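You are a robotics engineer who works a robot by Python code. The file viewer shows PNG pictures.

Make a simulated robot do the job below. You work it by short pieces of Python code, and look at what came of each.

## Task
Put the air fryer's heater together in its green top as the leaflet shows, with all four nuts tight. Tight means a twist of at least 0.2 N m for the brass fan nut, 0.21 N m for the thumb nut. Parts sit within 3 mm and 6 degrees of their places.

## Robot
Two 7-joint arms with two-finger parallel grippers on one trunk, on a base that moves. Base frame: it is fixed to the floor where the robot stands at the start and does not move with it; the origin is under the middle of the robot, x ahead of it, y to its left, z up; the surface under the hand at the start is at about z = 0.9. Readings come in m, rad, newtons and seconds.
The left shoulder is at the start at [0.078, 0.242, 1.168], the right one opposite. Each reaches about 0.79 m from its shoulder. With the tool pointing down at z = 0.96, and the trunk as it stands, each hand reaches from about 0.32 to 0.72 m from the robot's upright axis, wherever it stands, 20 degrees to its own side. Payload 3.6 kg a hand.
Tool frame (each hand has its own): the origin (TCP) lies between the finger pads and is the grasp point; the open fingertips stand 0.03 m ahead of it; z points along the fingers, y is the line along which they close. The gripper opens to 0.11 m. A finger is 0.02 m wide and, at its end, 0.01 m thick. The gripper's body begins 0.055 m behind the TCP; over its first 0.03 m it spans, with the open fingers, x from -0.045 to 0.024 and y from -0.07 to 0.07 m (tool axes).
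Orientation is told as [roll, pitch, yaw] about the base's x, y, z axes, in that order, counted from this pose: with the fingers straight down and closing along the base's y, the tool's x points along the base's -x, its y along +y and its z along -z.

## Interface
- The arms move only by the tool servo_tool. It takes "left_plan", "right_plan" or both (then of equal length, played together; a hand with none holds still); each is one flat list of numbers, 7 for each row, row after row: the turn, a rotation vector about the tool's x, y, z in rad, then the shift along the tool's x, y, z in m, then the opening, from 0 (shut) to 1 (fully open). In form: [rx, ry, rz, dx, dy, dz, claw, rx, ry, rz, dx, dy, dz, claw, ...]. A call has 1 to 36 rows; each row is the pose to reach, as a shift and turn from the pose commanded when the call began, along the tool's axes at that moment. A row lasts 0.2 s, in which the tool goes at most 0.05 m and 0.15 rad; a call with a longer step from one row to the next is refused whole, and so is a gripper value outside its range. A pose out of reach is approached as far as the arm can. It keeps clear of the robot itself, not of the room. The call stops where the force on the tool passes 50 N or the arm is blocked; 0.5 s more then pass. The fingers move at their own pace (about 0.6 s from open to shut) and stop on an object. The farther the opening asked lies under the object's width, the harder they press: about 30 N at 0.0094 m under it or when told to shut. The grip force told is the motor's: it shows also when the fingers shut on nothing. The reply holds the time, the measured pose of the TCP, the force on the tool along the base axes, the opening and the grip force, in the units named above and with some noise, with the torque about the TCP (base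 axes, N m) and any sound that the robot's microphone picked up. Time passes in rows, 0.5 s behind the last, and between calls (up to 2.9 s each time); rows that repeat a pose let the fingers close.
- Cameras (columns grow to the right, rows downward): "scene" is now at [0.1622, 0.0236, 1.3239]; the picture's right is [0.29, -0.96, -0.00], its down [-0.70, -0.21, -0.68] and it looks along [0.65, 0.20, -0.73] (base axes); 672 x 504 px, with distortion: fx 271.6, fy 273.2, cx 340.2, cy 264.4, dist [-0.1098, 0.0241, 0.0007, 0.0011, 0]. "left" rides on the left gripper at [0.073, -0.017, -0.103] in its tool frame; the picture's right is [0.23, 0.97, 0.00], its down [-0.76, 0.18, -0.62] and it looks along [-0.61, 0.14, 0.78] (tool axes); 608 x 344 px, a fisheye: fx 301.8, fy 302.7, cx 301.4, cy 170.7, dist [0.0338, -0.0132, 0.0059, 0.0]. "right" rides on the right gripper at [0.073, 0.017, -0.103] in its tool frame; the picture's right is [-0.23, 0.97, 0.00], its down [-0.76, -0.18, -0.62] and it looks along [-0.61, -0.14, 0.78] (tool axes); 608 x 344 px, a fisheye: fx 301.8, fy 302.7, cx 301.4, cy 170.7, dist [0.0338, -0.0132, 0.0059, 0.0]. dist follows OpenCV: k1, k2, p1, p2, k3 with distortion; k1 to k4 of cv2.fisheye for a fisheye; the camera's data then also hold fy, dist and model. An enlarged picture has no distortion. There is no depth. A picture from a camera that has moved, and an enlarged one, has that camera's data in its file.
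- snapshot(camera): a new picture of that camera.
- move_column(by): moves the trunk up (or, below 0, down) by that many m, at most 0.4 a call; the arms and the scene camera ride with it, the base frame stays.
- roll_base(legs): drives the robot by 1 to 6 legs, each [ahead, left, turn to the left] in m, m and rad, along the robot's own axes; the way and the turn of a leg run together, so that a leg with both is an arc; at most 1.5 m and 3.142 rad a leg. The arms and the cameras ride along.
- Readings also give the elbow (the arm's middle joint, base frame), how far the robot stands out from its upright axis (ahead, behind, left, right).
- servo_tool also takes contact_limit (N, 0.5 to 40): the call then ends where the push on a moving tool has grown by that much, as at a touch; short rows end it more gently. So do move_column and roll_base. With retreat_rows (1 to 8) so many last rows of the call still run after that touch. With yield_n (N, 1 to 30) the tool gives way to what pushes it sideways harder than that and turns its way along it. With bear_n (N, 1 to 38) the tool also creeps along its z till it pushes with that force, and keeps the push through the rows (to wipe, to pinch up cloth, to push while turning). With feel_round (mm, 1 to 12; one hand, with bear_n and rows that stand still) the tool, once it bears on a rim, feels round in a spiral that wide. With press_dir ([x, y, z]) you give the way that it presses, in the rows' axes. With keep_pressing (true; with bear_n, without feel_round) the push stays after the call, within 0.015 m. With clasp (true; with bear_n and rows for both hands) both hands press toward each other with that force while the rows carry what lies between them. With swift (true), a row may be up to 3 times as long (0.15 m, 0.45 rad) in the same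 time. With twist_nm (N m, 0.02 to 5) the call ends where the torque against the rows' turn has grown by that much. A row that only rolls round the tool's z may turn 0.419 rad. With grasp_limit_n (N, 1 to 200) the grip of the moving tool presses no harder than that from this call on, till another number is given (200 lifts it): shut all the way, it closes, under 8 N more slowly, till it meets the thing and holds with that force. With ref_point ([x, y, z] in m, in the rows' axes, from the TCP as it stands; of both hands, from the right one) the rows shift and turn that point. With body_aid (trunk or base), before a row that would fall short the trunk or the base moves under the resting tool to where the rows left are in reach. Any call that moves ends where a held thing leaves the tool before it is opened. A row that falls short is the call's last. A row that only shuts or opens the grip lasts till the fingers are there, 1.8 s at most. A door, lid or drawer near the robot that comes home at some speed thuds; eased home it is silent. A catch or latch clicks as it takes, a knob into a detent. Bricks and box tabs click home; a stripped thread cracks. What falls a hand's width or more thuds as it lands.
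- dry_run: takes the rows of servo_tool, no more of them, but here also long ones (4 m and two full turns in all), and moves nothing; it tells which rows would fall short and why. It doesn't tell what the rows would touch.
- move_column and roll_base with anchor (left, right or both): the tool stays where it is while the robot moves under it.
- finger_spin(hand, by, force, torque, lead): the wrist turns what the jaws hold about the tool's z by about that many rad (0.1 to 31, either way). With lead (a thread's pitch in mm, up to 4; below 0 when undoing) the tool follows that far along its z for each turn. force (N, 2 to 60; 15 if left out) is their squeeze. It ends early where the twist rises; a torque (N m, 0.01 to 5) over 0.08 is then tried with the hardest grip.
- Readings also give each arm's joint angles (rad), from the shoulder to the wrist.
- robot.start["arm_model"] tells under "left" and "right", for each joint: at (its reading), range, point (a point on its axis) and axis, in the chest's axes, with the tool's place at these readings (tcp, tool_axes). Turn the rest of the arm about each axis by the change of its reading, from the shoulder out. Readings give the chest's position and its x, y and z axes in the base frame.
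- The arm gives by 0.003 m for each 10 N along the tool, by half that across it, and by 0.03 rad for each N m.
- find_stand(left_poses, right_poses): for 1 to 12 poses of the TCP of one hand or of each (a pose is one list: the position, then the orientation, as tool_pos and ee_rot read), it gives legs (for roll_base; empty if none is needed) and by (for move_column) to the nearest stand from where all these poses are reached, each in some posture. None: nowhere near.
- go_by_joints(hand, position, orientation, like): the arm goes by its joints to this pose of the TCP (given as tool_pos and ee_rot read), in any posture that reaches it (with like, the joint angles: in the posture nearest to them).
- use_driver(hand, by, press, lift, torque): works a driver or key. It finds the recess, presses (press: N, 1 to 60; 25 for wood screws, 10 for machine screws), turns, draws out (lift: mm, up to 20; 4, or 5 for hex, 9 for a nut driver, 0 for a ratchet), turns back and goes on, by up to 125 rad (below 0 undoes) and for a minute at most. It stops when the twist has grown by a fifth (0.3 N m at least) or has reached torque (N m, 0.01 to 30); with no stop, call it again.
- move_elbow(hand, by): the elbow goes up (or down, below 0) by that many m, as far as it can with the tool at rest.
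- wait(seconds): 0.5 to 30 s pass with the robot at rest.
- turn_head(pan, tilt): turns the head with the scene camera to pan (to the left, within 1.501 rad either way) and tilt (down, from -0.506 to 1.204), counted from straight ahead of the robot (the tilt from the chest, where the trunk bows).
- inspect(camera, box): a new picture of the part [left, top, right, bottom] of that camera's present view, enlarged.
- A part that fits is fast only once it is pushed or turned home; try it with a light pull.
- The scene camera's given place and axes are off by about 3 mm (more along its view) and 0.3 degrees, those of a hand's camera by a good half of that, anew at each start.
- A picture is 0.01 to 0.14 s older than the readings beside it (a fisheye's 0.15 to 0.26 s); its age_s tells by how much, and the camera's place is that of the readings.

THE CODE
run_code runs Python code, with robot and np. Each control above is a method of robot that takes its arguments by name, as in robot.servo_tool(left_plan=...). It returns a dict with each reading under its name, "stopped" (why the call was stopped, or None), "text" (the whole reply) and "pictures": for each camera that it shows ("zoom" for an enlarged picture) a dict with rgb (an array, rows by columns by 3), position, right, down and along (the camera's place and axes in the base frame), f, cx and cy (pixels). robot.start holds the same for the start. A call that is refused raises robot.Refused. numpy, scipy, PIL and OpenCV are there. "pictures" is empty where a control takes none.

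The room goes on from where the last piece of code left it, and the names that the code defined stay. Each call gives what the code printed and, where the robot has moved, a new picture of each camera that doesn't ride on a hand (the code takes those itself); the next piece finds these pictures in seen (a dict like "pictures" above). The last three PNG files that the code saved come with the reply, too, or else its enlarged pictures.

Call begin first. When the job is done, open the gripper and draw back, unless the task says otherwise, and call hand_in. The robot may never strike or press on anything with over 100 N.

Request:
begin()

```text
The code runs in /workdir/runs/start0.
time_s: 0.0
left_tool_pos: [0.4026, 0.262, 1.1646]
left_ee_rot: [0.001, -0.001, 0.001]
left_contact_force: [-0.2, 0.2, -0.1]
left_moment: [-0.01, -0.02, 0.04]
left_grip_width: 0.1101
left_grip_force: 0.0
left_joint angles: [2.349, 0.995, -1.684, 1.995, 2.859, -2.257, 1.848]
left_elbow: [0.2386, 0.4848, 1.2774]
right_tool_pos: [0.3844, -0.1458, 1.1541]
right_ee_rot: [0.001, 0.001, -0.001]
right_contact_force: [0.2, -0.9, -0.4]
right_moment: [0.02, 0.0, 0.0]
right_grip_width: 0.11
right_grip_force: 0.1
right_joint angles: [2.335, 0.696, -1.662, 2.033, -1.688, 2.002, -2.471]
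right_elbow: [0.292, -0.4191, 1.3115]
trunk travel left (down, up): [-0.284, 0.479]
robot x, y, heading: [0.0027, 0.0011, 0.001]
stands out: [0.458, 0.27, 0.555, 0.483]
chest position: [0.0589, 0.0002, 1.1703]
chest axes: [[0.9867, 0.0, -0.1628], [0.0, 1.0, -0.0001], [0.1628, 0.0001, 0.9867]]
head pan, tilt: [0.298, 0.819]
at 0 s; pictures: scene
```

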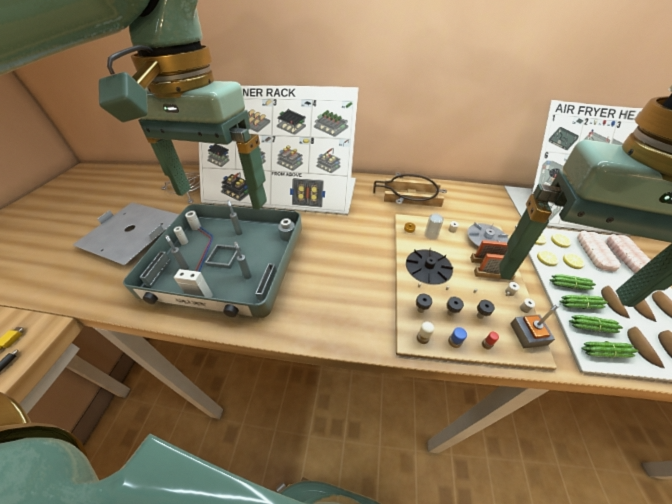

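```python
import pprint
s=robot.start
print({k:(v if k not in('pictures','text') else None) for k,v in s.items()})
from PIL import Image
def save(p,name):
    Image.fromarray(p['rgb']).save(name)
for c in ['left','right']:
    r=robot.snapshot(camera=c)
    print(r['text'])
    p=r['pictures'][c]
    print({k:v for k,v in p.items() if k!='rgb'})
    save(p,c+'.png')
```

```text
{'stopped': None, 'text': None, 'time_s': 0.0, 'left_tool_pos': [0.4026, 0.262, 1.1646], 'left_ee_rot': [0.001, -0.001, 0.001], 'left_contact_force': [-0.2, 0.2, -0.1], 'left_moment': [-0.01, -0.02, 0.04], 'left_grip_width': 0.1101, 'left_grip_force': 0.0, 'left_joint angles': [2.349, 0.995, -1.684, 1.995, 2.859, -2.257, 1.848], 'left_elbow': [0.2386, 0.4848, 1.2774], 'right_tool_pos': [0.3844, -0.1458, 1.1541], 'right_ee_rot': [0.001, 0.001, -0.001], 'right_contact_force': [0.2, -0.9, -0.4], 'right_moment': [0.02, 0.0, 0.0], 'right_grip_width': 0.11, 'right_grip_force': 0.1, 'right_joint angles': [2.335, 0.696, -1.662, 2.033, -1.688, 2.002, -2.471], 'right_elbow': [0.292, -0.4191, 1.3115], 'trunk travel left (down, up)': [-0.284, 0.479], 'robot x, y, heading': [0.0027, 0.0011, 0.001], 'stands out': [0.458, 0.27, 0.555, 0.483], 'chest position': [0.0589, 0.0002, 1.1703], 'chest axes': [[0.9867, 0.0, -0.1628], [0.0, 1.0, -0.0001], [0.1628, 0.0001, 0.9867]], 'head pan, tilt': [0.298, 0.819], 'pictures': None, 'arm_model': {'left': {'at': [2.34869, 0.99501, -1.68337, 1.99474, 2.85867, -2.25654, 1.84918], 'range': [[-1.15192, 2.96706], [-0.40143, 2.56563], [-2.56563, 2.56563], [0.03491, 2.51327], [-2.86234, 2.86234], [-2.86234, 2.86234], [-3.00197, 3.00197]], 'point': [[0.0194, 0.1736, 0.0002], [0.0194, 0.2416, 0.0002], [0.0557, 0.3202, 0.036], [0.1599, 0.4876, 0.1342], [0.2201, 0.4261, 0.1784], [0.3089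, 0.262, 0.2378], [0.3178, 0.262, 0.1835]], 'axis': [[0.0, -1.0, -0.0001], [-0.7022, 0.0, 0.712], [-0.3876, -0.8388, -0.3823], [0.6306, 0.0613, -0.7737], [-0.4534, 0.8382, -0.3032], [-0.9034, 0.2373, 0.3572], [-0.1634, 0.0004, 0.9866]], 'slides': [False, False, False, False, False, False, False], 'tcp': [0.3399, 0.2619, 0.0503], 'tool_axes': [[-0.9866, -0.0009, -0.1634], [-0.0009, 1.0, -0.0006], [0.1634, -0.0004, -0.9866]]}, 'right': {'at': [2.33595, 0.69691, -1.66225, 2.03383, -1.68843, 2.00102, -2.47139], 'range': [[-1.15192, 2.96706], [-0.40143, 2.56563], [-2.56563, 2.56563], [0.03491, 2.51327], [-2.86234, 2.86234], [-2.86234, 2.86234], [-3.00197, 3.00197]], 'point': [[0.0194, -0.1737, 0.0002], [0.0194, -0.2418, 0.0002], [0.0711, -0.3019, 0.0499], [0.2071, -0.4198, 0.177], [0.2488, -0.3372, 0.205], [0.2923, -0.1473, 0.2246], [0.3012, -0.1473, 0.1703]], 'axis': [[0.0, -1.0, -0.0001], [0.6931, 0.0, -0.7209], [0.5528, -0.6419, 0.5314], [-0.6479, 0.07, 0.7585], [0.2221, 0.9699, 0.1001], [-0.4497, 0.6786, -0.5808], [0.1623, 0.0001, -0.9867]], 'slides': [False, False, False, False, False, False, False], 'tcp': [0.3232, -0.1472, 0.0371], 'tool_axes': [[-0.9867, -0.0001, -0.1624], [-0.0001, 1.0, 0.0001], [0.1623, 0.0001, -0.9867]]}}}
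taken
{'position': array([0.3308, 0.2435, 1.2665]), 'right': array([-2.286e-01,  9.735e-01, -4.000e-04]), 'down': array([0.761 , 0.179 , 0.6235]), 'along': array([ 0.6071,  0.1422, -0.7818]), 'f': 301.8, 'cx': 301.4, 'cy': 170.7, 'fy': 302.7, 'dist': array([ 0.0338, -0.0132,  0.0059,  0.    ]), 'model': 'fisheye', 'age_s': 0.257}
taken
{'position': array([ 0.3123, -0.1286,  1.2585]), 'right': array([ 2.266e-01,  9.740e-01, -8.000e-04]), 'down': array([ 0.7626, -0.1768,  0.6223]), 'along': array([ 0.606 , -0.1416, -0.7828]), 'f': 301.8, 'cx': 301.4, 'cy': 170.7, 'fy': 302.7, 'dist': array([ 0.0338, -0.0132,  0.0059,  0.    ]), 'model': 'fisheye', 'age_s': 0.226}
at 0 s; pictures: left.png, right.png
```

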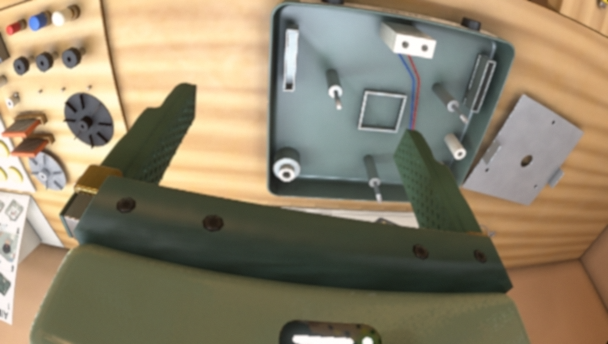

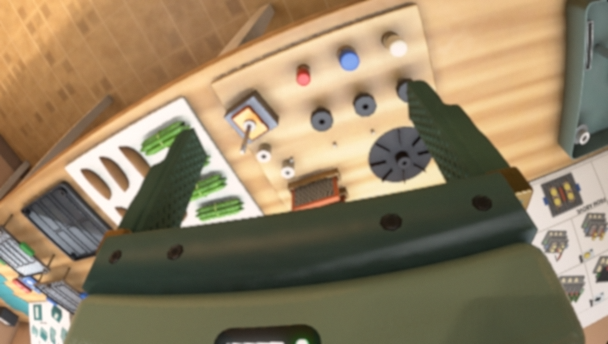

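```python
from scipy.spatial.transform import Rotation as Rot
import cv2
R0=np.diag([-1.,1,-1])
def rpy2R(rpy): return Rot.from_euler('xyz',rpy).as_matrix()@R0
def R2rpy(R): return Rot.from_matrix(R@R0.T).as_euler('xyz')
S={'last':robot.start,'claw':{'left':1.0,'right':1.0}}
def upd(r):
    if 'left_tool_pos' in r: S['last']=r
    return r
def pose(h):
    r=S['last']; return np.array(r[h+'_tool_pos']), rpy2R(r[h+'_ee_rot'])
def brief(r,h=None):
    for hh in ([h] if h else ['left','right']):
        print(hh,'pos',r[hh+'_tool_pos'],'rot',r[hh+'_ee_rot'],'F',r[hh+'_contact_force'],'M',r[hh+'_moment'],'w',r[hh+'_grip_width'],'gf',r[hh+'_grip_force'])
    if r.get('stopped'): print('STOPPED',r['stopped'])
    for l in r['text'].split('\n'):
        k=l.split(':')[0]
        if k not in r or k in ('sound','heard'): print('  >',l)
def rows_to(h,p=None,R=None,claw=None,step=0.04,rstep=0.12,hold=0,nmin=1):
    p0,Rc=pose(h)
    if p is None: p=p0
    if R is None: R=Rc
    d=Rc.T@(np.array(p)-p0); rv=Rot.from_matrix(Rc.T@R).as_rotvec()
    n=max(nmin,int(np.ceil(np.linalg.norm(d)/step)),int(np.ceil(np.linalg.norm(rv)/rstep)))
    c=S['claw'][h] if claw is None else claw
    rows=[list(rv*k/n)+list(d*k/n)+[c] for k in range(1,n+1)]
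    rows+= [rows[-1]]*hold
    return rows
def play(h,rows,quiet=False,**kw):
    flat=[float(x) for r in rows for x in r]
    r=upd(robot.servo_tool(**{h+'_plan':flat},**kw))
    S['claw'][h]=rows[-1][6]
    if not quiet: brief(r,h)
    return r
def goto(h,p=None,R=None,claw=None,step=0.04,rstep=0.12,hold=0,nmin=1,quiet=False,**kw):
    return play(h,rows_to(h,p,R,claw,step,rstep,hold,nmin),quiet=quiet,**kw)
def dry(h,p=None,R=None):
    rows=rows_to(h,p,R)
    r=robot.dry_run(**{h+'_plan':[float(x) for r in rows for x in r]})
    print(r['text'])
r=goto('right',[0.33,-0.36,1.2])
r=upd(robot.turn_head(pan=-0.35,tilt=0.55)); print(r['text'])
```

```text
right pos [0.3414, -0.3079, 1.1883] rot [0.001, 0.001, -0.001] F [-0.5, 0.3, 0.0] M [0.03, -0.01, 0.01] w 0.11 gf 0.0
time_s: 3.5
left_tool_pos: [0.4024, 0.2618, 1.1647]
left_ee_rot: [0.001, -0.001, 0.001]
left_contact_force: [0.7, 0.1, 0.3]
left_moment: [-0.01, -0.06, 0.02]
left_grip_width: 0.1101
left_grip_force: 0.0
left_joint angles: [2.353, 0.995, -1.684, 1.993, 2.864, -2.258, 1.85]
left_elbow: [0.2388, 0.4877, 1.2756]
right_tool_pos: [0.3416, -0.3079, 1.1882]
right_ee_rot: [0.001, 0.001, -0.001]
right_contact_force: [0.4, -0.3, -0.5]
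right_moment: [0.03, -0.04, 0.01]
right_grip_width: 0.11
right_grip_force: 0.1
right_joint angles: [2.962, 1.121, -2.224, 2.124, -1.689, 2.189, -3.014]
right_elbow: [0.1466, -0.5109, 1.3059]
trunk travel left (down, up): [-0.284, 0.479]
robot x, y, heading: [0.0027, 0.0011, 0.001]
stands out: [0.458, 0.27, 0.554, 0.587]
chest position: [0.0597, -0.0009, 1.1697]
chest axes: [[0.9865, 0.0, -0.1636], [0.0, 1.0, 0.0], [0.1636, 0.0, 0.9865]]
head pan, tilt: [-0.353, 0.55]
at 3 s; pictures: scene
```

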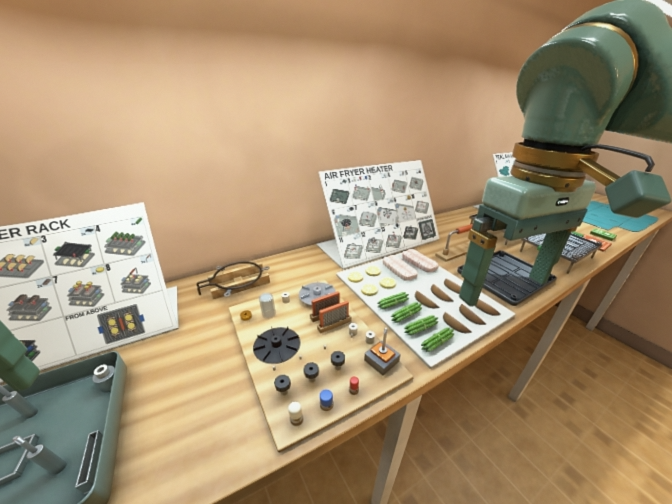

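```python
print(r['text'][:0])
z=robot.inspect(camera='scene',box=[312,150,447,270]); p=z['pictures']['zoom']; print(p['rgb'].shape,{k:v for k,v in p.items() if k!='rgb'}); save(p,'z1.png')
```

```text
(506, 672, 3) {'position': array([ 0.1706, -0.0309,  1.3458]), 'right': array([-3.447e-01, -9.387e-01,  1.000e-04]), 'down': array([-0.491 ,  0.1802, -0.8523]), 'along': array([ 0.8   , -0.2938, -0.5231]), 'f': 1110.7, 'cx': 168.7, 'cy': 482.4, 'age_s': 0.049}
at 3 s; pictures: z1.png
```

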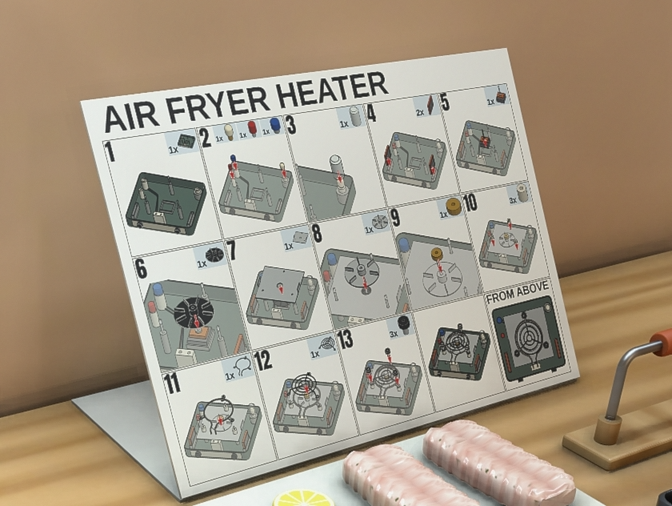

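```python
def zoom(cam,box,name,scale=1):
    z=robot.inspect(camera=cam,box=[float(b) for b in box]); p=z['pictures']['zoom']
    im=Image.fromarray(p['rgb'])
    if scale!=1: im=im.resize((int(im.width*scale),int(im.height*scale)),Image.LANCZOS)
    im.save(name); return p
p=zoom('scene',[325,172,385,217],'z1.png',1.5);print(p['f'],p['rgb'].shape)
p=zoom('scene',[375,165,435,210],'z2.png',1.5)
p=zoom('scene',[332,215,392,260],'z3.png',1.5)
```

```text
2985.0 (506, 672, 3)
at 3 s; pictures: z1.png, z2.png, z3.png
```

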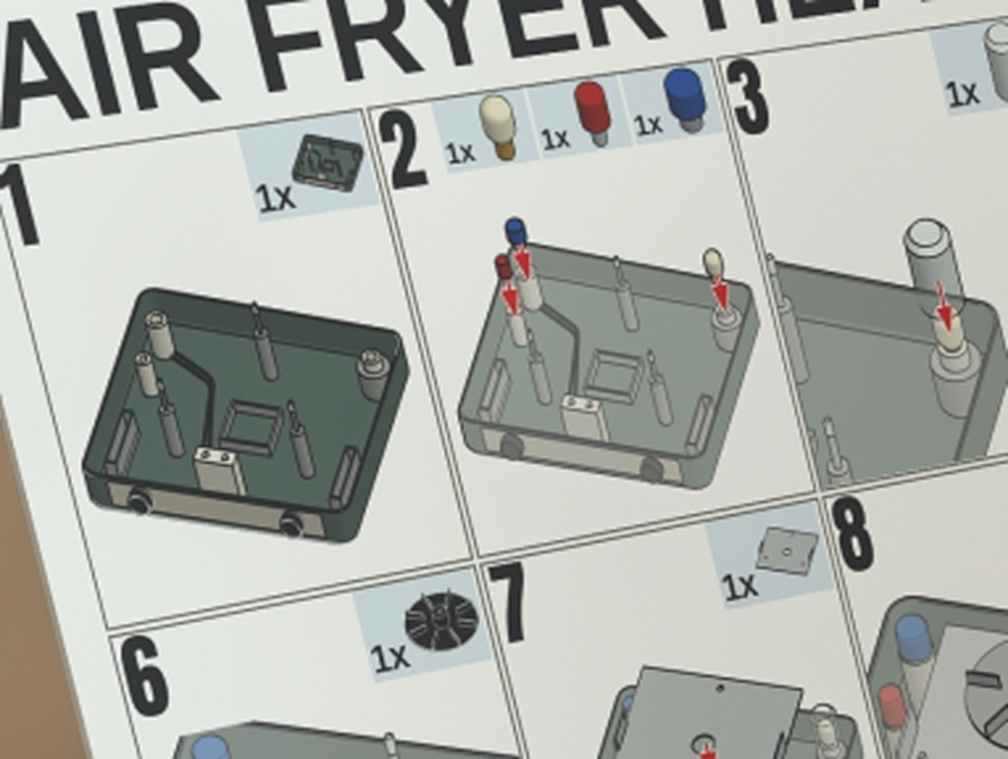

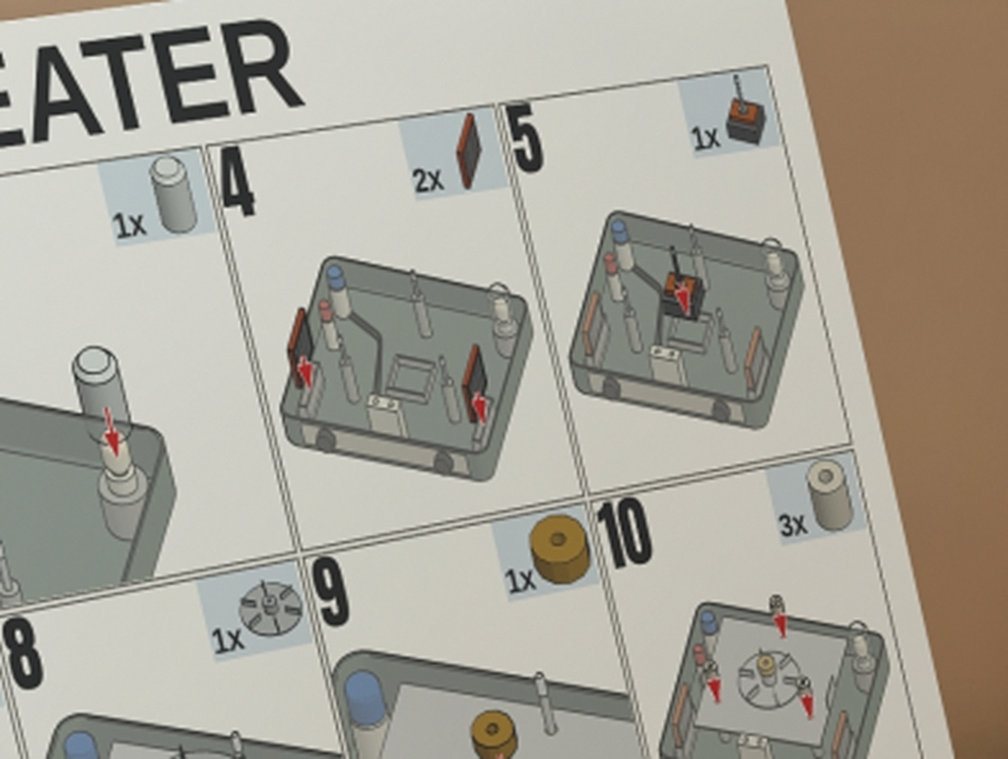

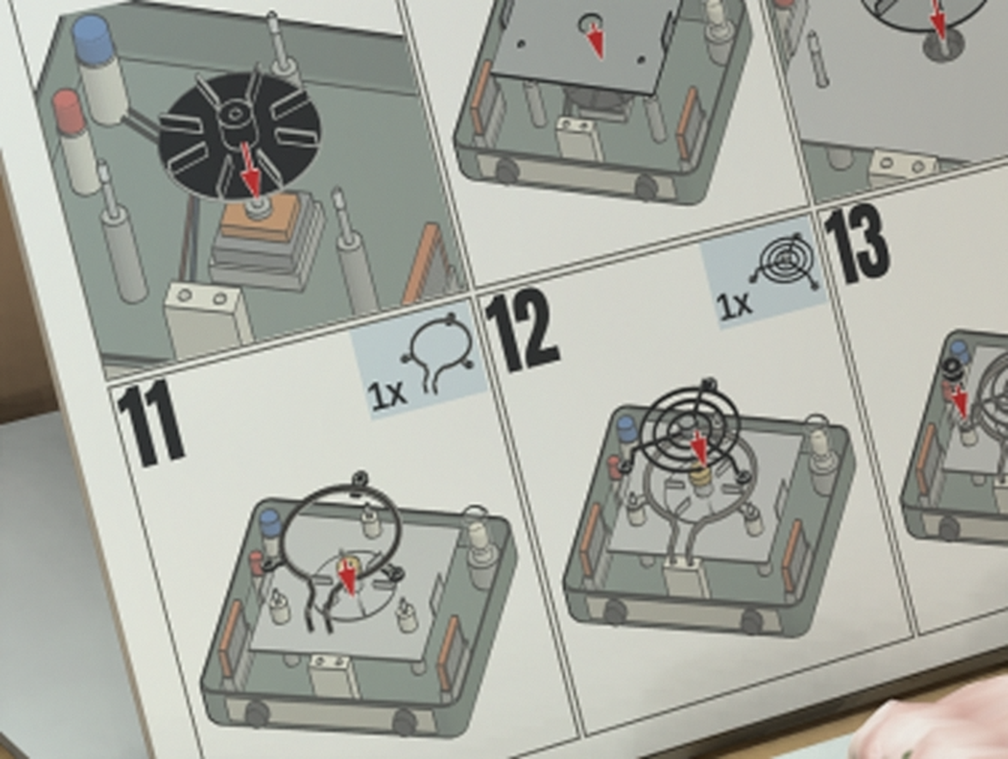

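```python
p=zoom('scene',[355,195,415,240],'z1.png',1.5)
p=zoom('scene',[382,205,442,250],'z2.png',1.5)
p=zoom('scene',[408,212,442,244],'z3.png',1.5)
```

```text
at 3 s; pictures: z1.png, z2.png, z3.png
```

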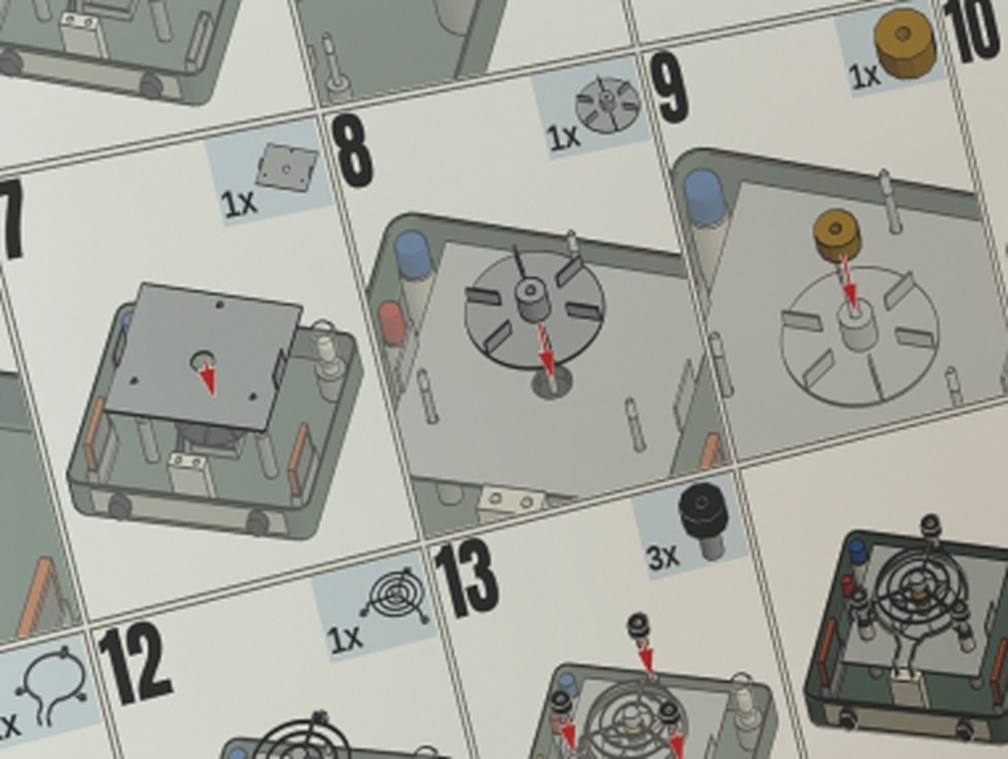

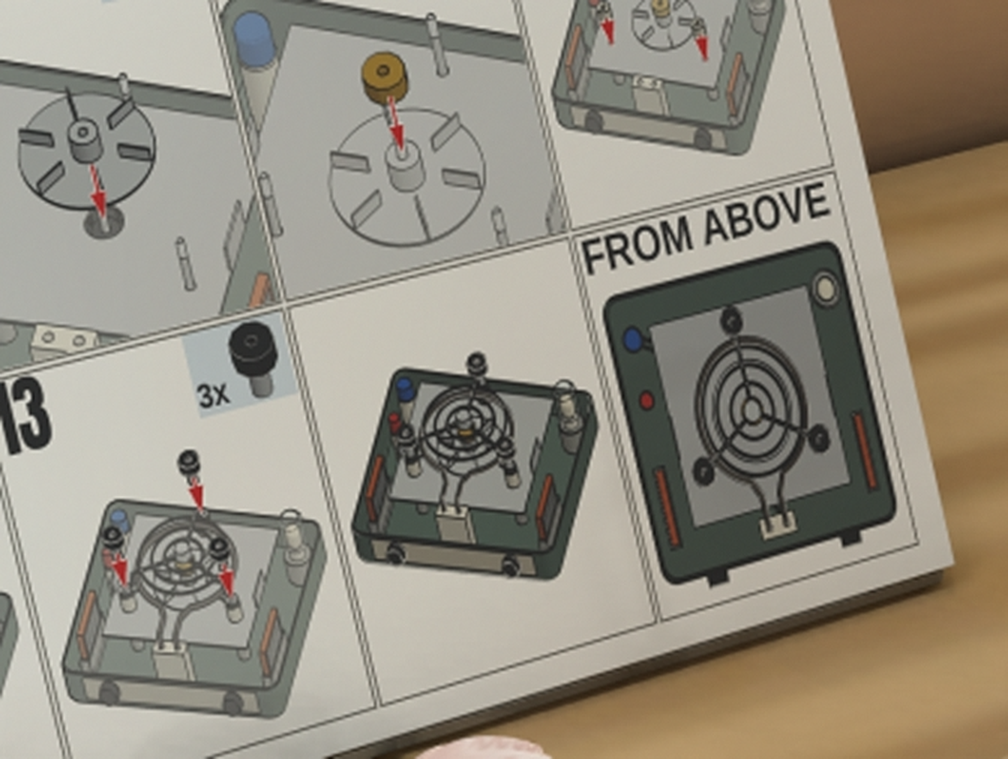

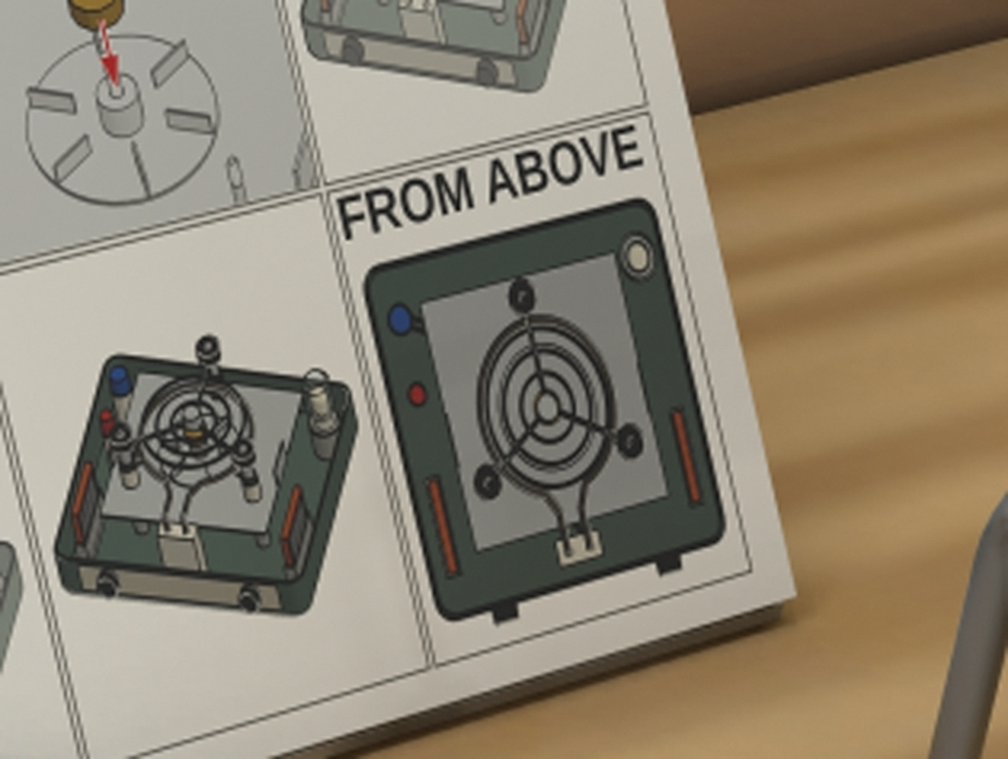

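```python
r=upd(robot.turn_head(pan=-0.1,tilt=0.85))
r=robot.snapshot(camera='scene'); p=r['pictures']['scene']; print({k:v for k,v in p.items() if k!='rgb'})
p=zoom('scene',[220,170,440,370],'z1.png',1.6)
```

```text
{'position': array([ 0.164 , -0.0079,  1.3204]), 'right': array([-0.1011, -0.9949,  0.    ]), 'down': array([-0.7486,  0.076 , -0.6587]), 'along': array([ 0.6553, -0.0666, -0.7524]), 'f': 271.6, 'cx': 340.2, 'cy': 264.4, 'fy': 273.2, 'dist': array([-0.1098,  0.0241,  0.0007,  0.0011,  0.    ]), 'model': 'radial', 'age_s': 0.05}
at 5 s; pictures: scene, z1.png
```

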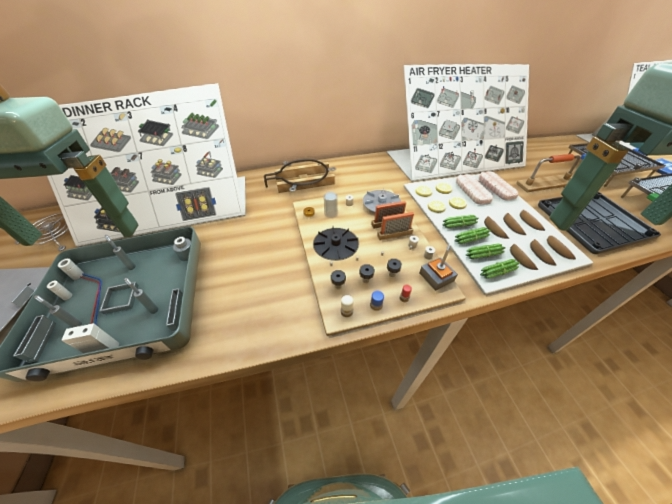

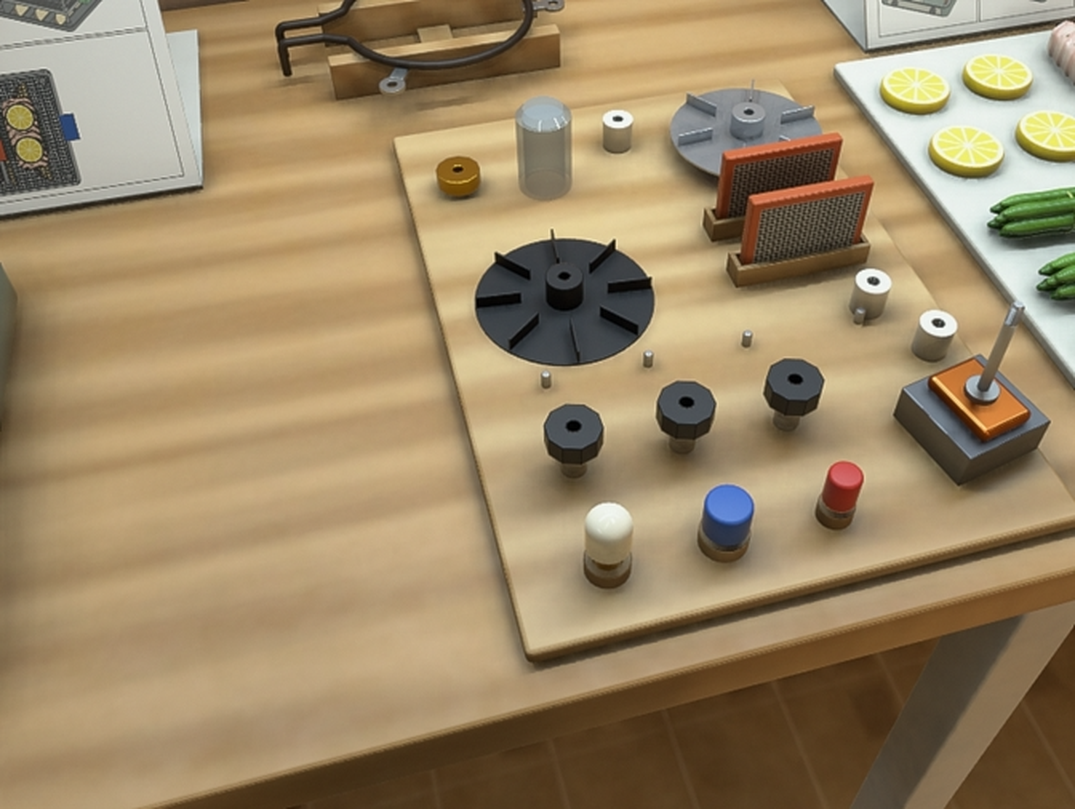

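```python
p=zoom('scene',[320,250,432,334],'z1.png',1.6)
p=zoom('scene',[360,185,472,300],'z2.png',1.6)
p=zoom('scene',[255,150,367,234],'z3.png',1.6)
```

```text
at 5 s; pictures: z1.png, z2.png, z3.png
```

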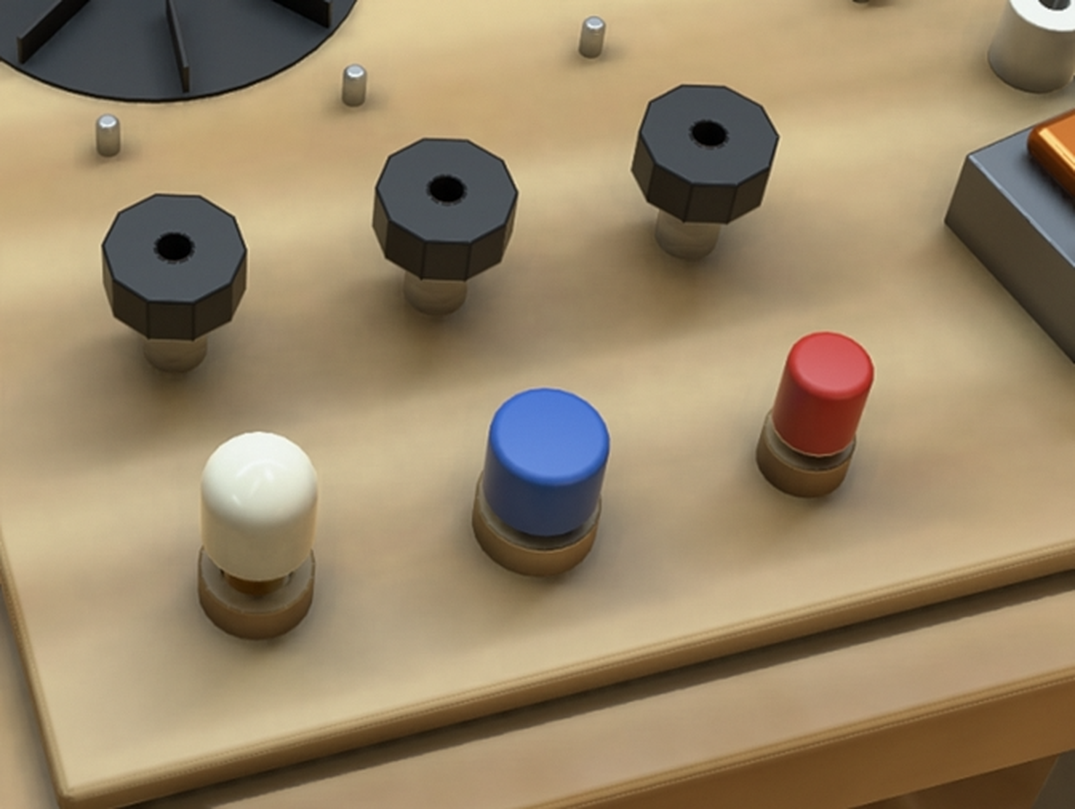

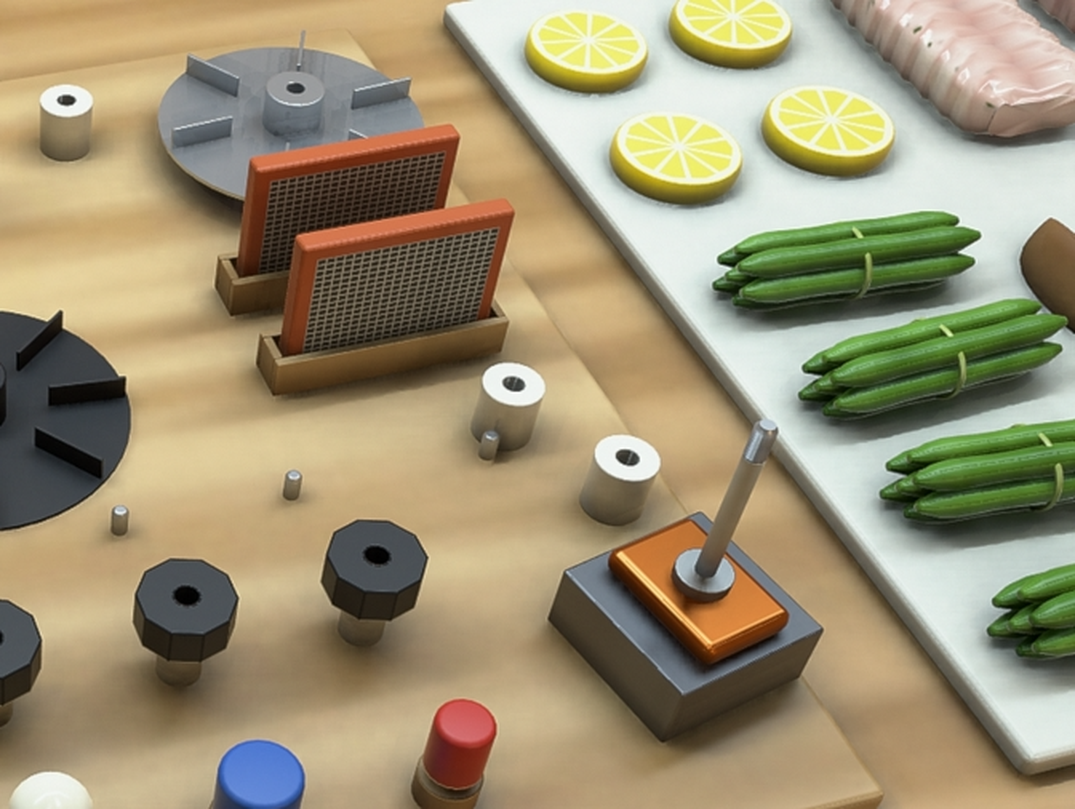

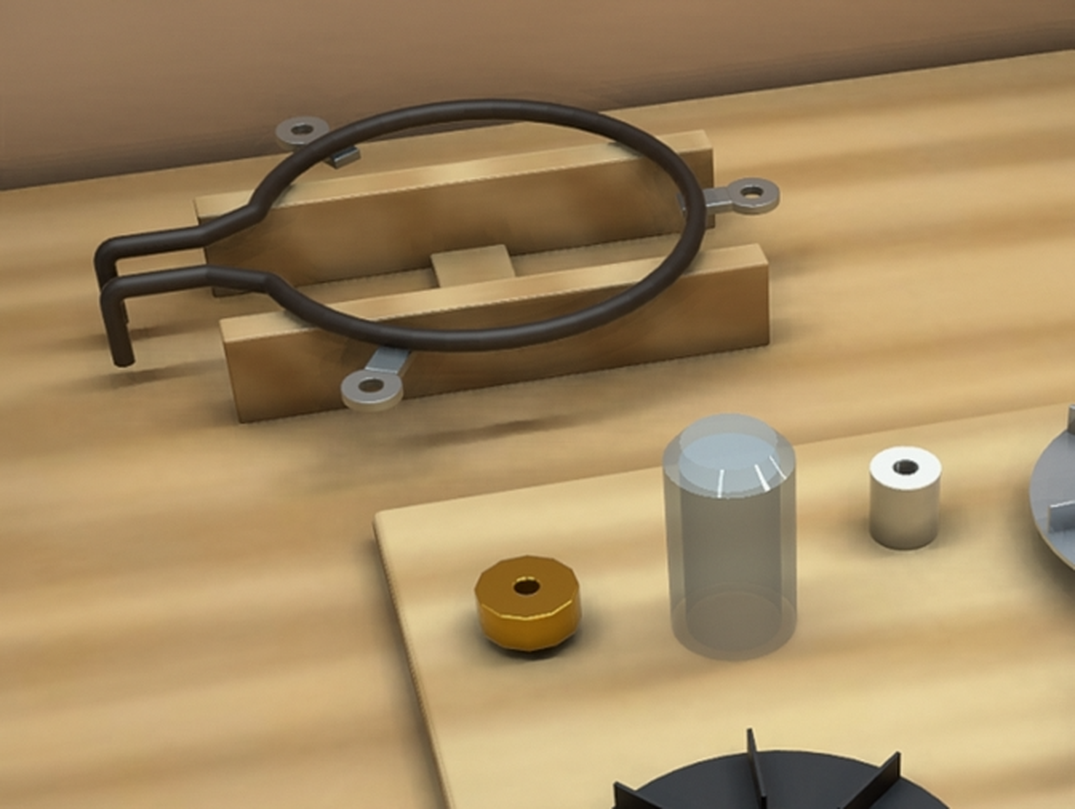

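```python
r=goto('left',[0.36,0.42,1.26])
r=upd(robot.turn_head(pan=0.62,tilt=0.8))
```

```text
left pos [0.3929, 0.2952, 1.184] rot [0.003, -0.004, 0.005] F [0.5, -0.1, 0.5] M [-0.02, 0.01, 0.02] w 0.1101 gf 0.0
at 7 s; pictures: scene
```

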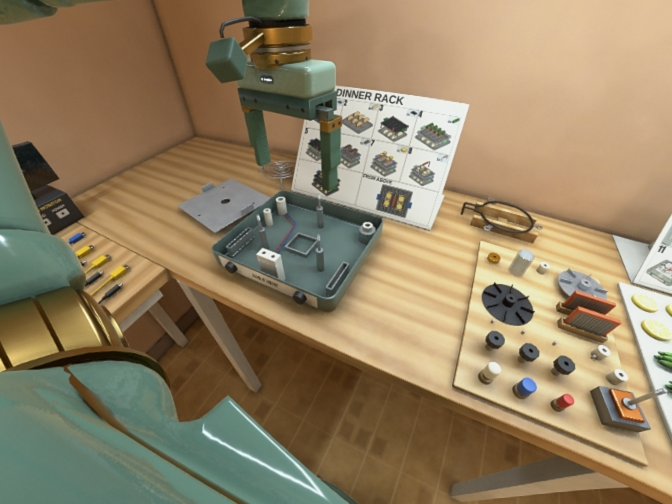

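```python
print(r['text'])
p=zoom('scene',[205,180,395,322],'z1.png',1.6)
p=zoom('scene',[175,145,305,243],'z2.png',1.6)
dry('left',[0.36,0.42,1.26])
```

```text
time_s: 7.5
left_tool_pos: [0.3932, 0.2954, 1.1837]
left_ee_rot: [0.003, -0.004, 0.005]
left_contact_force: [-0.5, -0.3, 0.5]
left_moment: [-0.04, -0.01, -0.02]
left_grip_width: 0.1101
left_grip_force: 0.1
left_joint angles: [2.951, 0.922, -2.386, 1.976, 2.864, -1.93, 1.398]
left_elbow: [0.1692, 0.4773, 1.3527]
right_tool_pos: [0.3416, -0.3078, 1.1882]
right_ee_rot: [0.001, 0.001, -0.001]
right_contact_force: [0.2, 0.0, -0.1]
right_moment: [-0.03, -0.02, -0.01]
right_grip_width: 0.11
right_grip_force: 0.1
right_joint angles: [2.962, 1.121, -2.224, 2.124, -1.689, 2.189, -3.014]
right_elbow: [0.1466, -0.5109, 1.3059]
trunk travel left (down, up): [-0.284, 0.479]
robot x, y, heading: [0.0027, 0.0011, 0.001]
stands out: [0.444, 0.27, 0.556, 0.587]
chest position: [0.0596, -0.0009, 1.1697]
chest axes: [[0.9865, 0.0, -0.1636], [0.0, 1.0, 0.0], [0.1636, 0.0, 0.9865]]
head pan, tilt: [0.621, 0.799]
left hand would fall short: row 1, 2, 3, 4 (row 1: joint 1, 5 at its end (1 is at the shoulder); short by 0.032 m and 0.0 rad; another posture of the arm reaches the last pose; with body_aid the robot looks for a place from which the rows are in reach)
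at 7 s; pictures: scene, z1.png, z2.png
```

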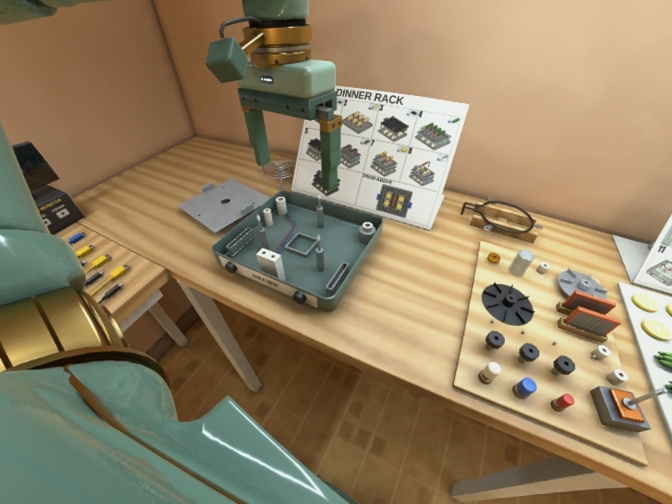

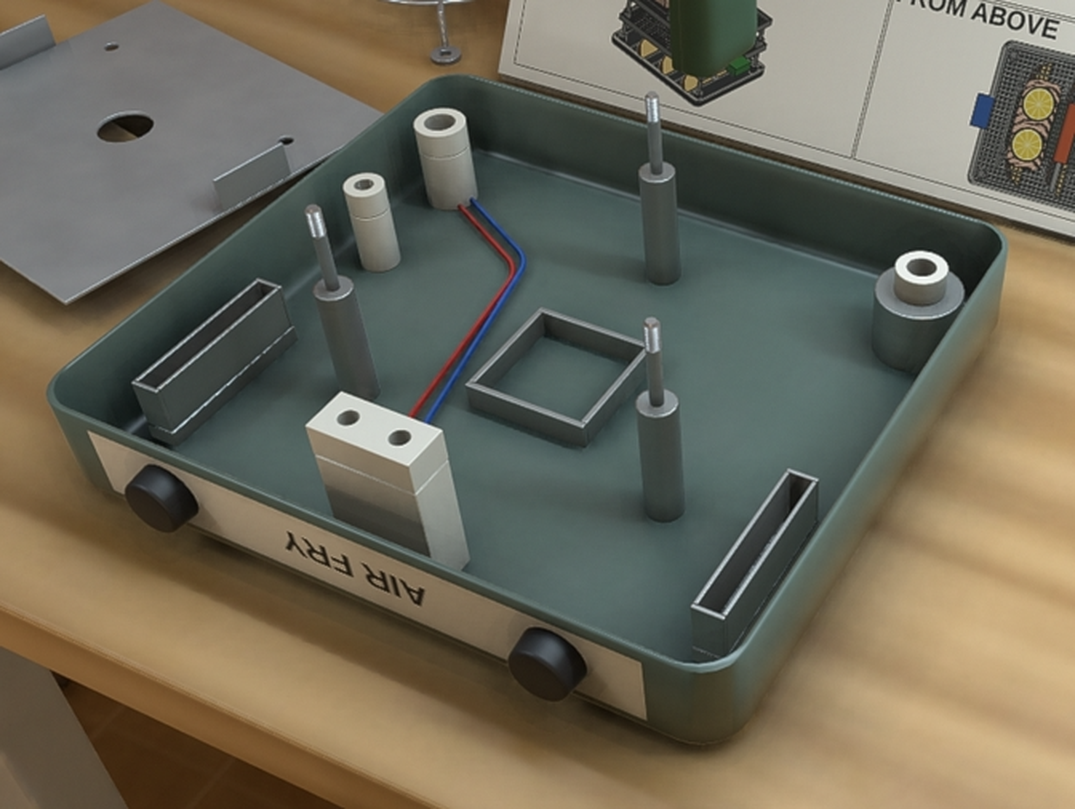

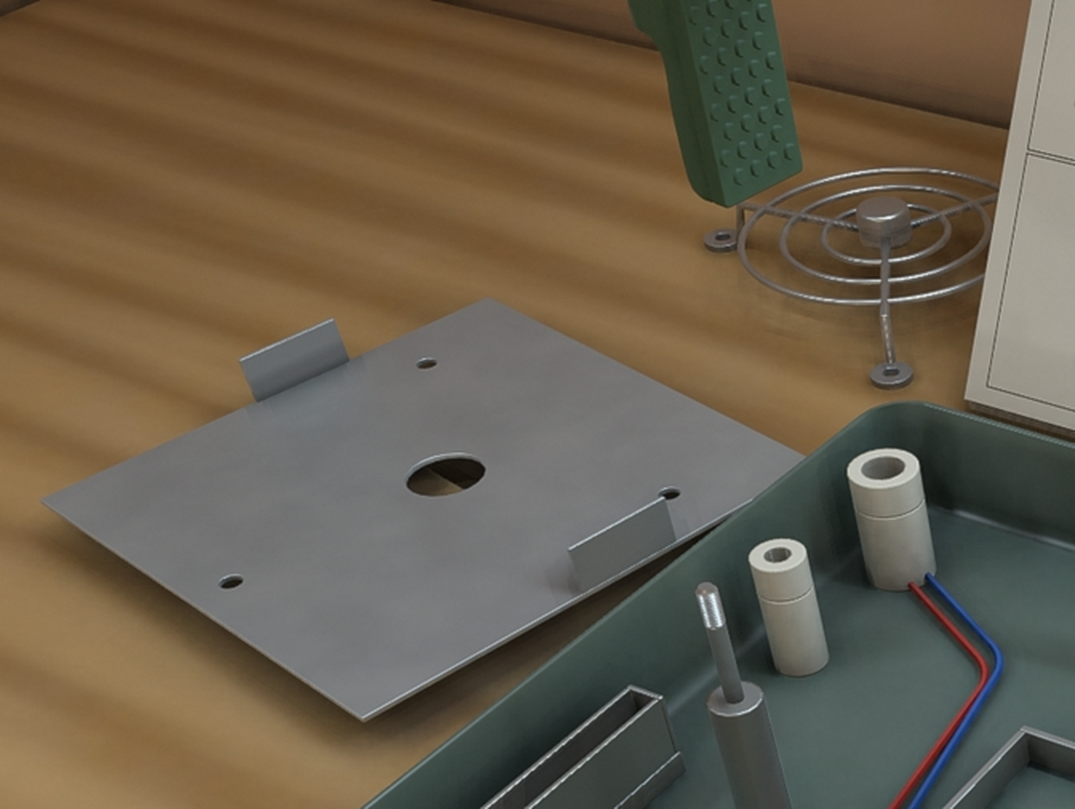

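```python
from scipy.optimize import least_squares
def camR(p): return np.array([p['right'],p['down'],p['along']],float).T
def ray_cam(p,uv):
    uv=np.array(uv,float).reshape(-1,1,2)
    K=np.array([[p['f'],0,p['cx']],[0,p.get('fy',p['f']),p['cy']],[0,0,1.]])
    m=p.get('model')
    if m=='fisheye': xy=cv2.fisheye.undistortPoints(uv,K,np.array(p['dist'],float))
    elif m=='radial': xy=cv2.undistortPointsIter(uv,K,np.array(p['dist'],float),None,None,(3,50,1e-9))
    else: xy=cv2.undistortPoints(uv,K,None)
    xy=xy.reshape(-1,2); d=np.c_[xy,np.ones(len(xy))]
    return d/np.linalg.norm(d,axis=1,keepdims=True)
def ray(p,uv): return (camR(p)@ray_cam(p,uv).T).T
def onz(p,uv,z):
    d=ray(p,uv); o=np.array(p['position']); P=o+d*((z-o[2])/d[:,2:3]); return P.squeeze()
def proj_cam(p,X):
    X=np.array(X,float).reshape(-1,3)
    K=np.array([[p['f'],0,p['cx']],[0,p.get('fy',p['f']),p['cy']],[0,0,1.]])
    m=p.get('model')
    if m=='fisheye': uv=cv2.fisheye.projectPoints(X.reshape(-1,1,3),np.zeros(3),np.zeros(3),K,np.array(p['dist'],float))[0]
    else: uv=cv2.projectPoints(X,np.zeros(3),np.zeros(3),K,np.array(p['dist'],float) if m=='radial' else None)[0]
    return uv.reshape(-1,2)
def proj(p,P):
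    return proj_cam(p,(np.array(P,float).reshape(-1,3)-p['position'])@camR(p))
sc=seen['scene']
for n,uv,z in [('top fl',(211,250),.94),('top fr',(332,298),.94),('top br',(383,220),.94),('top bl',(283,191),.94),('plate',(227,201),.91),('guard',(280,170),.93),('heater',(506,216),.93),('blackfan',(508,300),.92),('bulb',(490,370),.94),('motor',(620,408),.93),('silverfan',(583,282),.92),('brass',(494,258),.92),('edge1',(300,330),.9),('edge2',(550,445),.9),('leafl r',(432,229),.9),('leafl l',(292,194),.9),('wall',(550,210),.9)]:
    print(n,onz(sc,uv,z).round(3))
AM=robot.start['arm_model']
def fk_chest(h,q,allpts=False):
    m=AM[h]; R=np.eye(3); t=np.zeros(3); pts=[];axs=[]
    for i in range(7):
        a=np.array(m['axis'][i]);a=a/np.linalg.norm(a); c=np.array(m['point'][i])
        pts.append(R@c+t);axs.append(R@a)
        Ri=Rot.from_rotvec(a*(q[i]-m['at'][i])).as_matrix()
        t=R@(c-Ri@c)+t; R=R@Ri
    P=R@np.array(m['tcp'])+t; RR=R@np.array(m['tool_axes']).T
    return (P,RR,np.array(pts),np.array(axs)) if allpts else (P,RR)
def chest(r=None):
    r=r or S['last']; return np.array(r['chest position']),np.array(r['chest axes']).T
for h in ['left','right']:
    for rr in [robot.start,S['last']]:
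        P,RR=fk_chest(h,rr[h+'_joint angles']); c,C=chest(rr)
        print(h,c+C@P,rr[h+'_tool_pos'],(C@RR).round(2).tolist())
```

```text
top fl [0.33  0.515 0.94 ]
top fr [0.381 0.229 0.94 ]
top br [0.633 0.267 0.94 ]
top bl [0.591 0.553 0.94 ]
plate [0.496 0.69  0.91 ]
guard [0.689 0.664 0.93 ]
heater [0.854 0.023 0.93 ]
blackfan [ 0.582 -0.04   0.92 ]
bulb [ 0.408 -0.043  0.94 ]
motor [ 0.465 -0.227  0.93 ]
silverfan [ 0.729 -0.171  0.92 ]
brass [0.685 0.012 0.92 ]
edge1 [0.314 0.251 0.9  ]
edge2 [ 0.372 -0.159  0.9  ]
leafl r [0.724 0.17  0.9  ]
leafl l [0.64  0.571 0.9  ]
wall [ 1.028 -0.085  0.9  ]
left [0.40237922 0.26218654 1.16447229] [0.4026, 0.262, 1.1646] [[-1.0, 0.0, 0.0], [0.0, 1.0, 0.0], [-0.0, 0.0, -1.0]]
left [0.3932212  0.29410753 1.18370151] [0.3932, 0.2954, 1.1837] [[-1.0, -0.0, 0.0], [-0.0, 1.0, 0.0], [-0.0, 0.0, -1.0]]
right [ 0.3837464  -0.14681723  1.15415124] [0.3844, -0.1458, 1.1541] [[-1.0, 0.0, -0.0], [0.0, 1.0, -0.0], [0.0, -0.0, -1.0]]
right [ 0.3409647  -0.30956932  1.18833694] [0.3416, -0.3078, 1.1882] [[-1.0, 0.0, -0.0], [0.0, 1.0, 0.0], [0.0, 0.0, -1.0]]
at 7 s; pictures: none, as the robot has not moved
```

```python
import time
def ik(h,P,R,q0,c=None,C=None,wnull=0.01):
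    if c is None: c,C=chest()
    Pc=C.T@(np.array(P)-c); Rc=C.T@R
    rg=np.array(AM[h]['range']); mid=rg.mean(1); half=(rg[:,1]-rg[:,0])/2
    def f(q):
        p,r=fk_chest(h,q)
        return np.r_[(p-Pc)*10,Rot.from_matrix(r@Rc.T).as_rotvec()*2,wnull*((q-mid)/half)**3]
    s=least_squares(f,np.clip(q0,rg[:,0]+.01,rg[:,1]-.01),bounds=(rg[:,0],rg[:,1]),max_nfev=60)
    return s.x,np.linalg.norm(s.fun[:6]),np.min(np.minimum(s.x-rg[:,0],rg[:,1]-s.x))
r=upd(robot.move_column(by=0.1)); print(r['text'])
for h in ['left','right']:
    P,RR,pts,axs=fk_chest(h,AM[h]['at'],True)
    print(np.linalg.norm(np.diff(np.r_[pts,[P]],axis=0),axis=1))
```

```text
time_s: 9.2
left_tool_pos: [0.3961, 0.2929, 1.2812]
left_ee_rot: [-0.004, -0.005, 0.002]
left_contact_force: [-0.1, 0.5, -0.6]
left_moment: [-0.03, 0.02, -0.04]
left_grip_width: 0.1101
left_grip_force: 0.0
left_joint angles: [2.716, 0.908, -2.271, 1.874, 2.824, -1.96, 1.4]
left_elbow: [0.1684, 0.4758, 1.4428]
right_tool_pos: [0.3398, -0.3085, 1.2884]
right_ee_rot: [0.0, -0.008, -0.01]
right_contact_force: [-0.2, -0.5, -0.2]
right_moment: [-0.02, 0.02, 0.03]
right_grip_width: 0.11
right_grip_force: 0.0
right_joint angles: [2.957, 1.0, -2.407, 2.047, -1.567, 2.004, -3.009]
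right_elbow: [0.1196, -0.4949, 1.4405]
trunk travel left (down, up): [-0.384, 0.379]
robot x, y, heading: [0.0027, 0.0011, 0.001]
stands out: [0.446, 0.27, 0.552, 0.572]
chest position: [0.0309, 0.0006, 1.2716]
chest axes: [[0.9965, 0.0, -0.0838], [0.0, 1.0, 0.0001], [0.0838, -0.0001, 0.9965]]
head pan, tilt: [0.621, 0.799]
[0.068      0.09368719 0.22028082 0.09674673 0.19581269 0.05502454
 0.13502096]
[0.0681     0.0935681  0.22034251 0.0966729  0.19580199 0.05502454
 0.13500463]
at 9 s; pictures: scene
```

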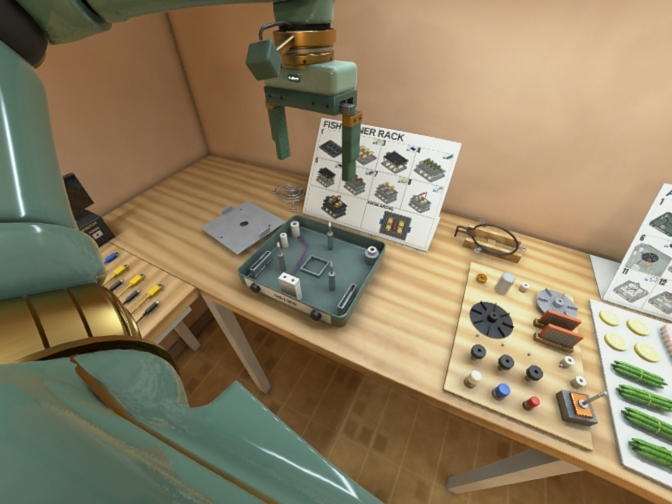

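```python
def Rdown(yaw): return rpy2R([0,0,yaw])
c0,C0=chest(robot.start); c1,C1=chest()
rng=np.random.default_rng(0)
t=time.time()
for h,P in [('right',[0.5,-0.1,0.98]),('left',[0.5,0.1,0.98])]:
    sols=[]
    rg=np.array(AM[h]['range'])
    for k in range(25):
        q,e,m=ik(h,P,Rdown(0),rng.uniform(rg[:,0],rg[:,1]),c0,C0)
        if e<2e-3 and not any(np.abs(q-s).max()<0.3 for s,_ in sols): sols.append((q,m))
    for q,m in sols:
        pts=fk_chest(h,q,True)[2]
        print(h,q.round(2),round(m,2),'elbow',(c0+C0@pts[3]).round(2))
print(time.time()-t)
```

```text
right [ 1.96  0.44 -1.87  1.68 -1.87  1.62 -2.45] 0.56 elbow [ 0.37 -0.35  1.23]
right [ 1.78  0.47 -1.62  1.68  2.2  -1.87  1.79] 0.66 elbow [ 0.37 -0.36  1.18]
left [ 1.78  0.47 -1.62  1.68  2.2  -1.87  1.8 ] 0.66 elbow [0.37 0.36 1.18]
left [ 2.14  0.37 -2.12  1.68 -1.59  1.38 -2.41] 0.45 elbow [0.36 0.33 1.27]
5.1034255027771
at 9 s; pictures: none, as the robot has not moved
```

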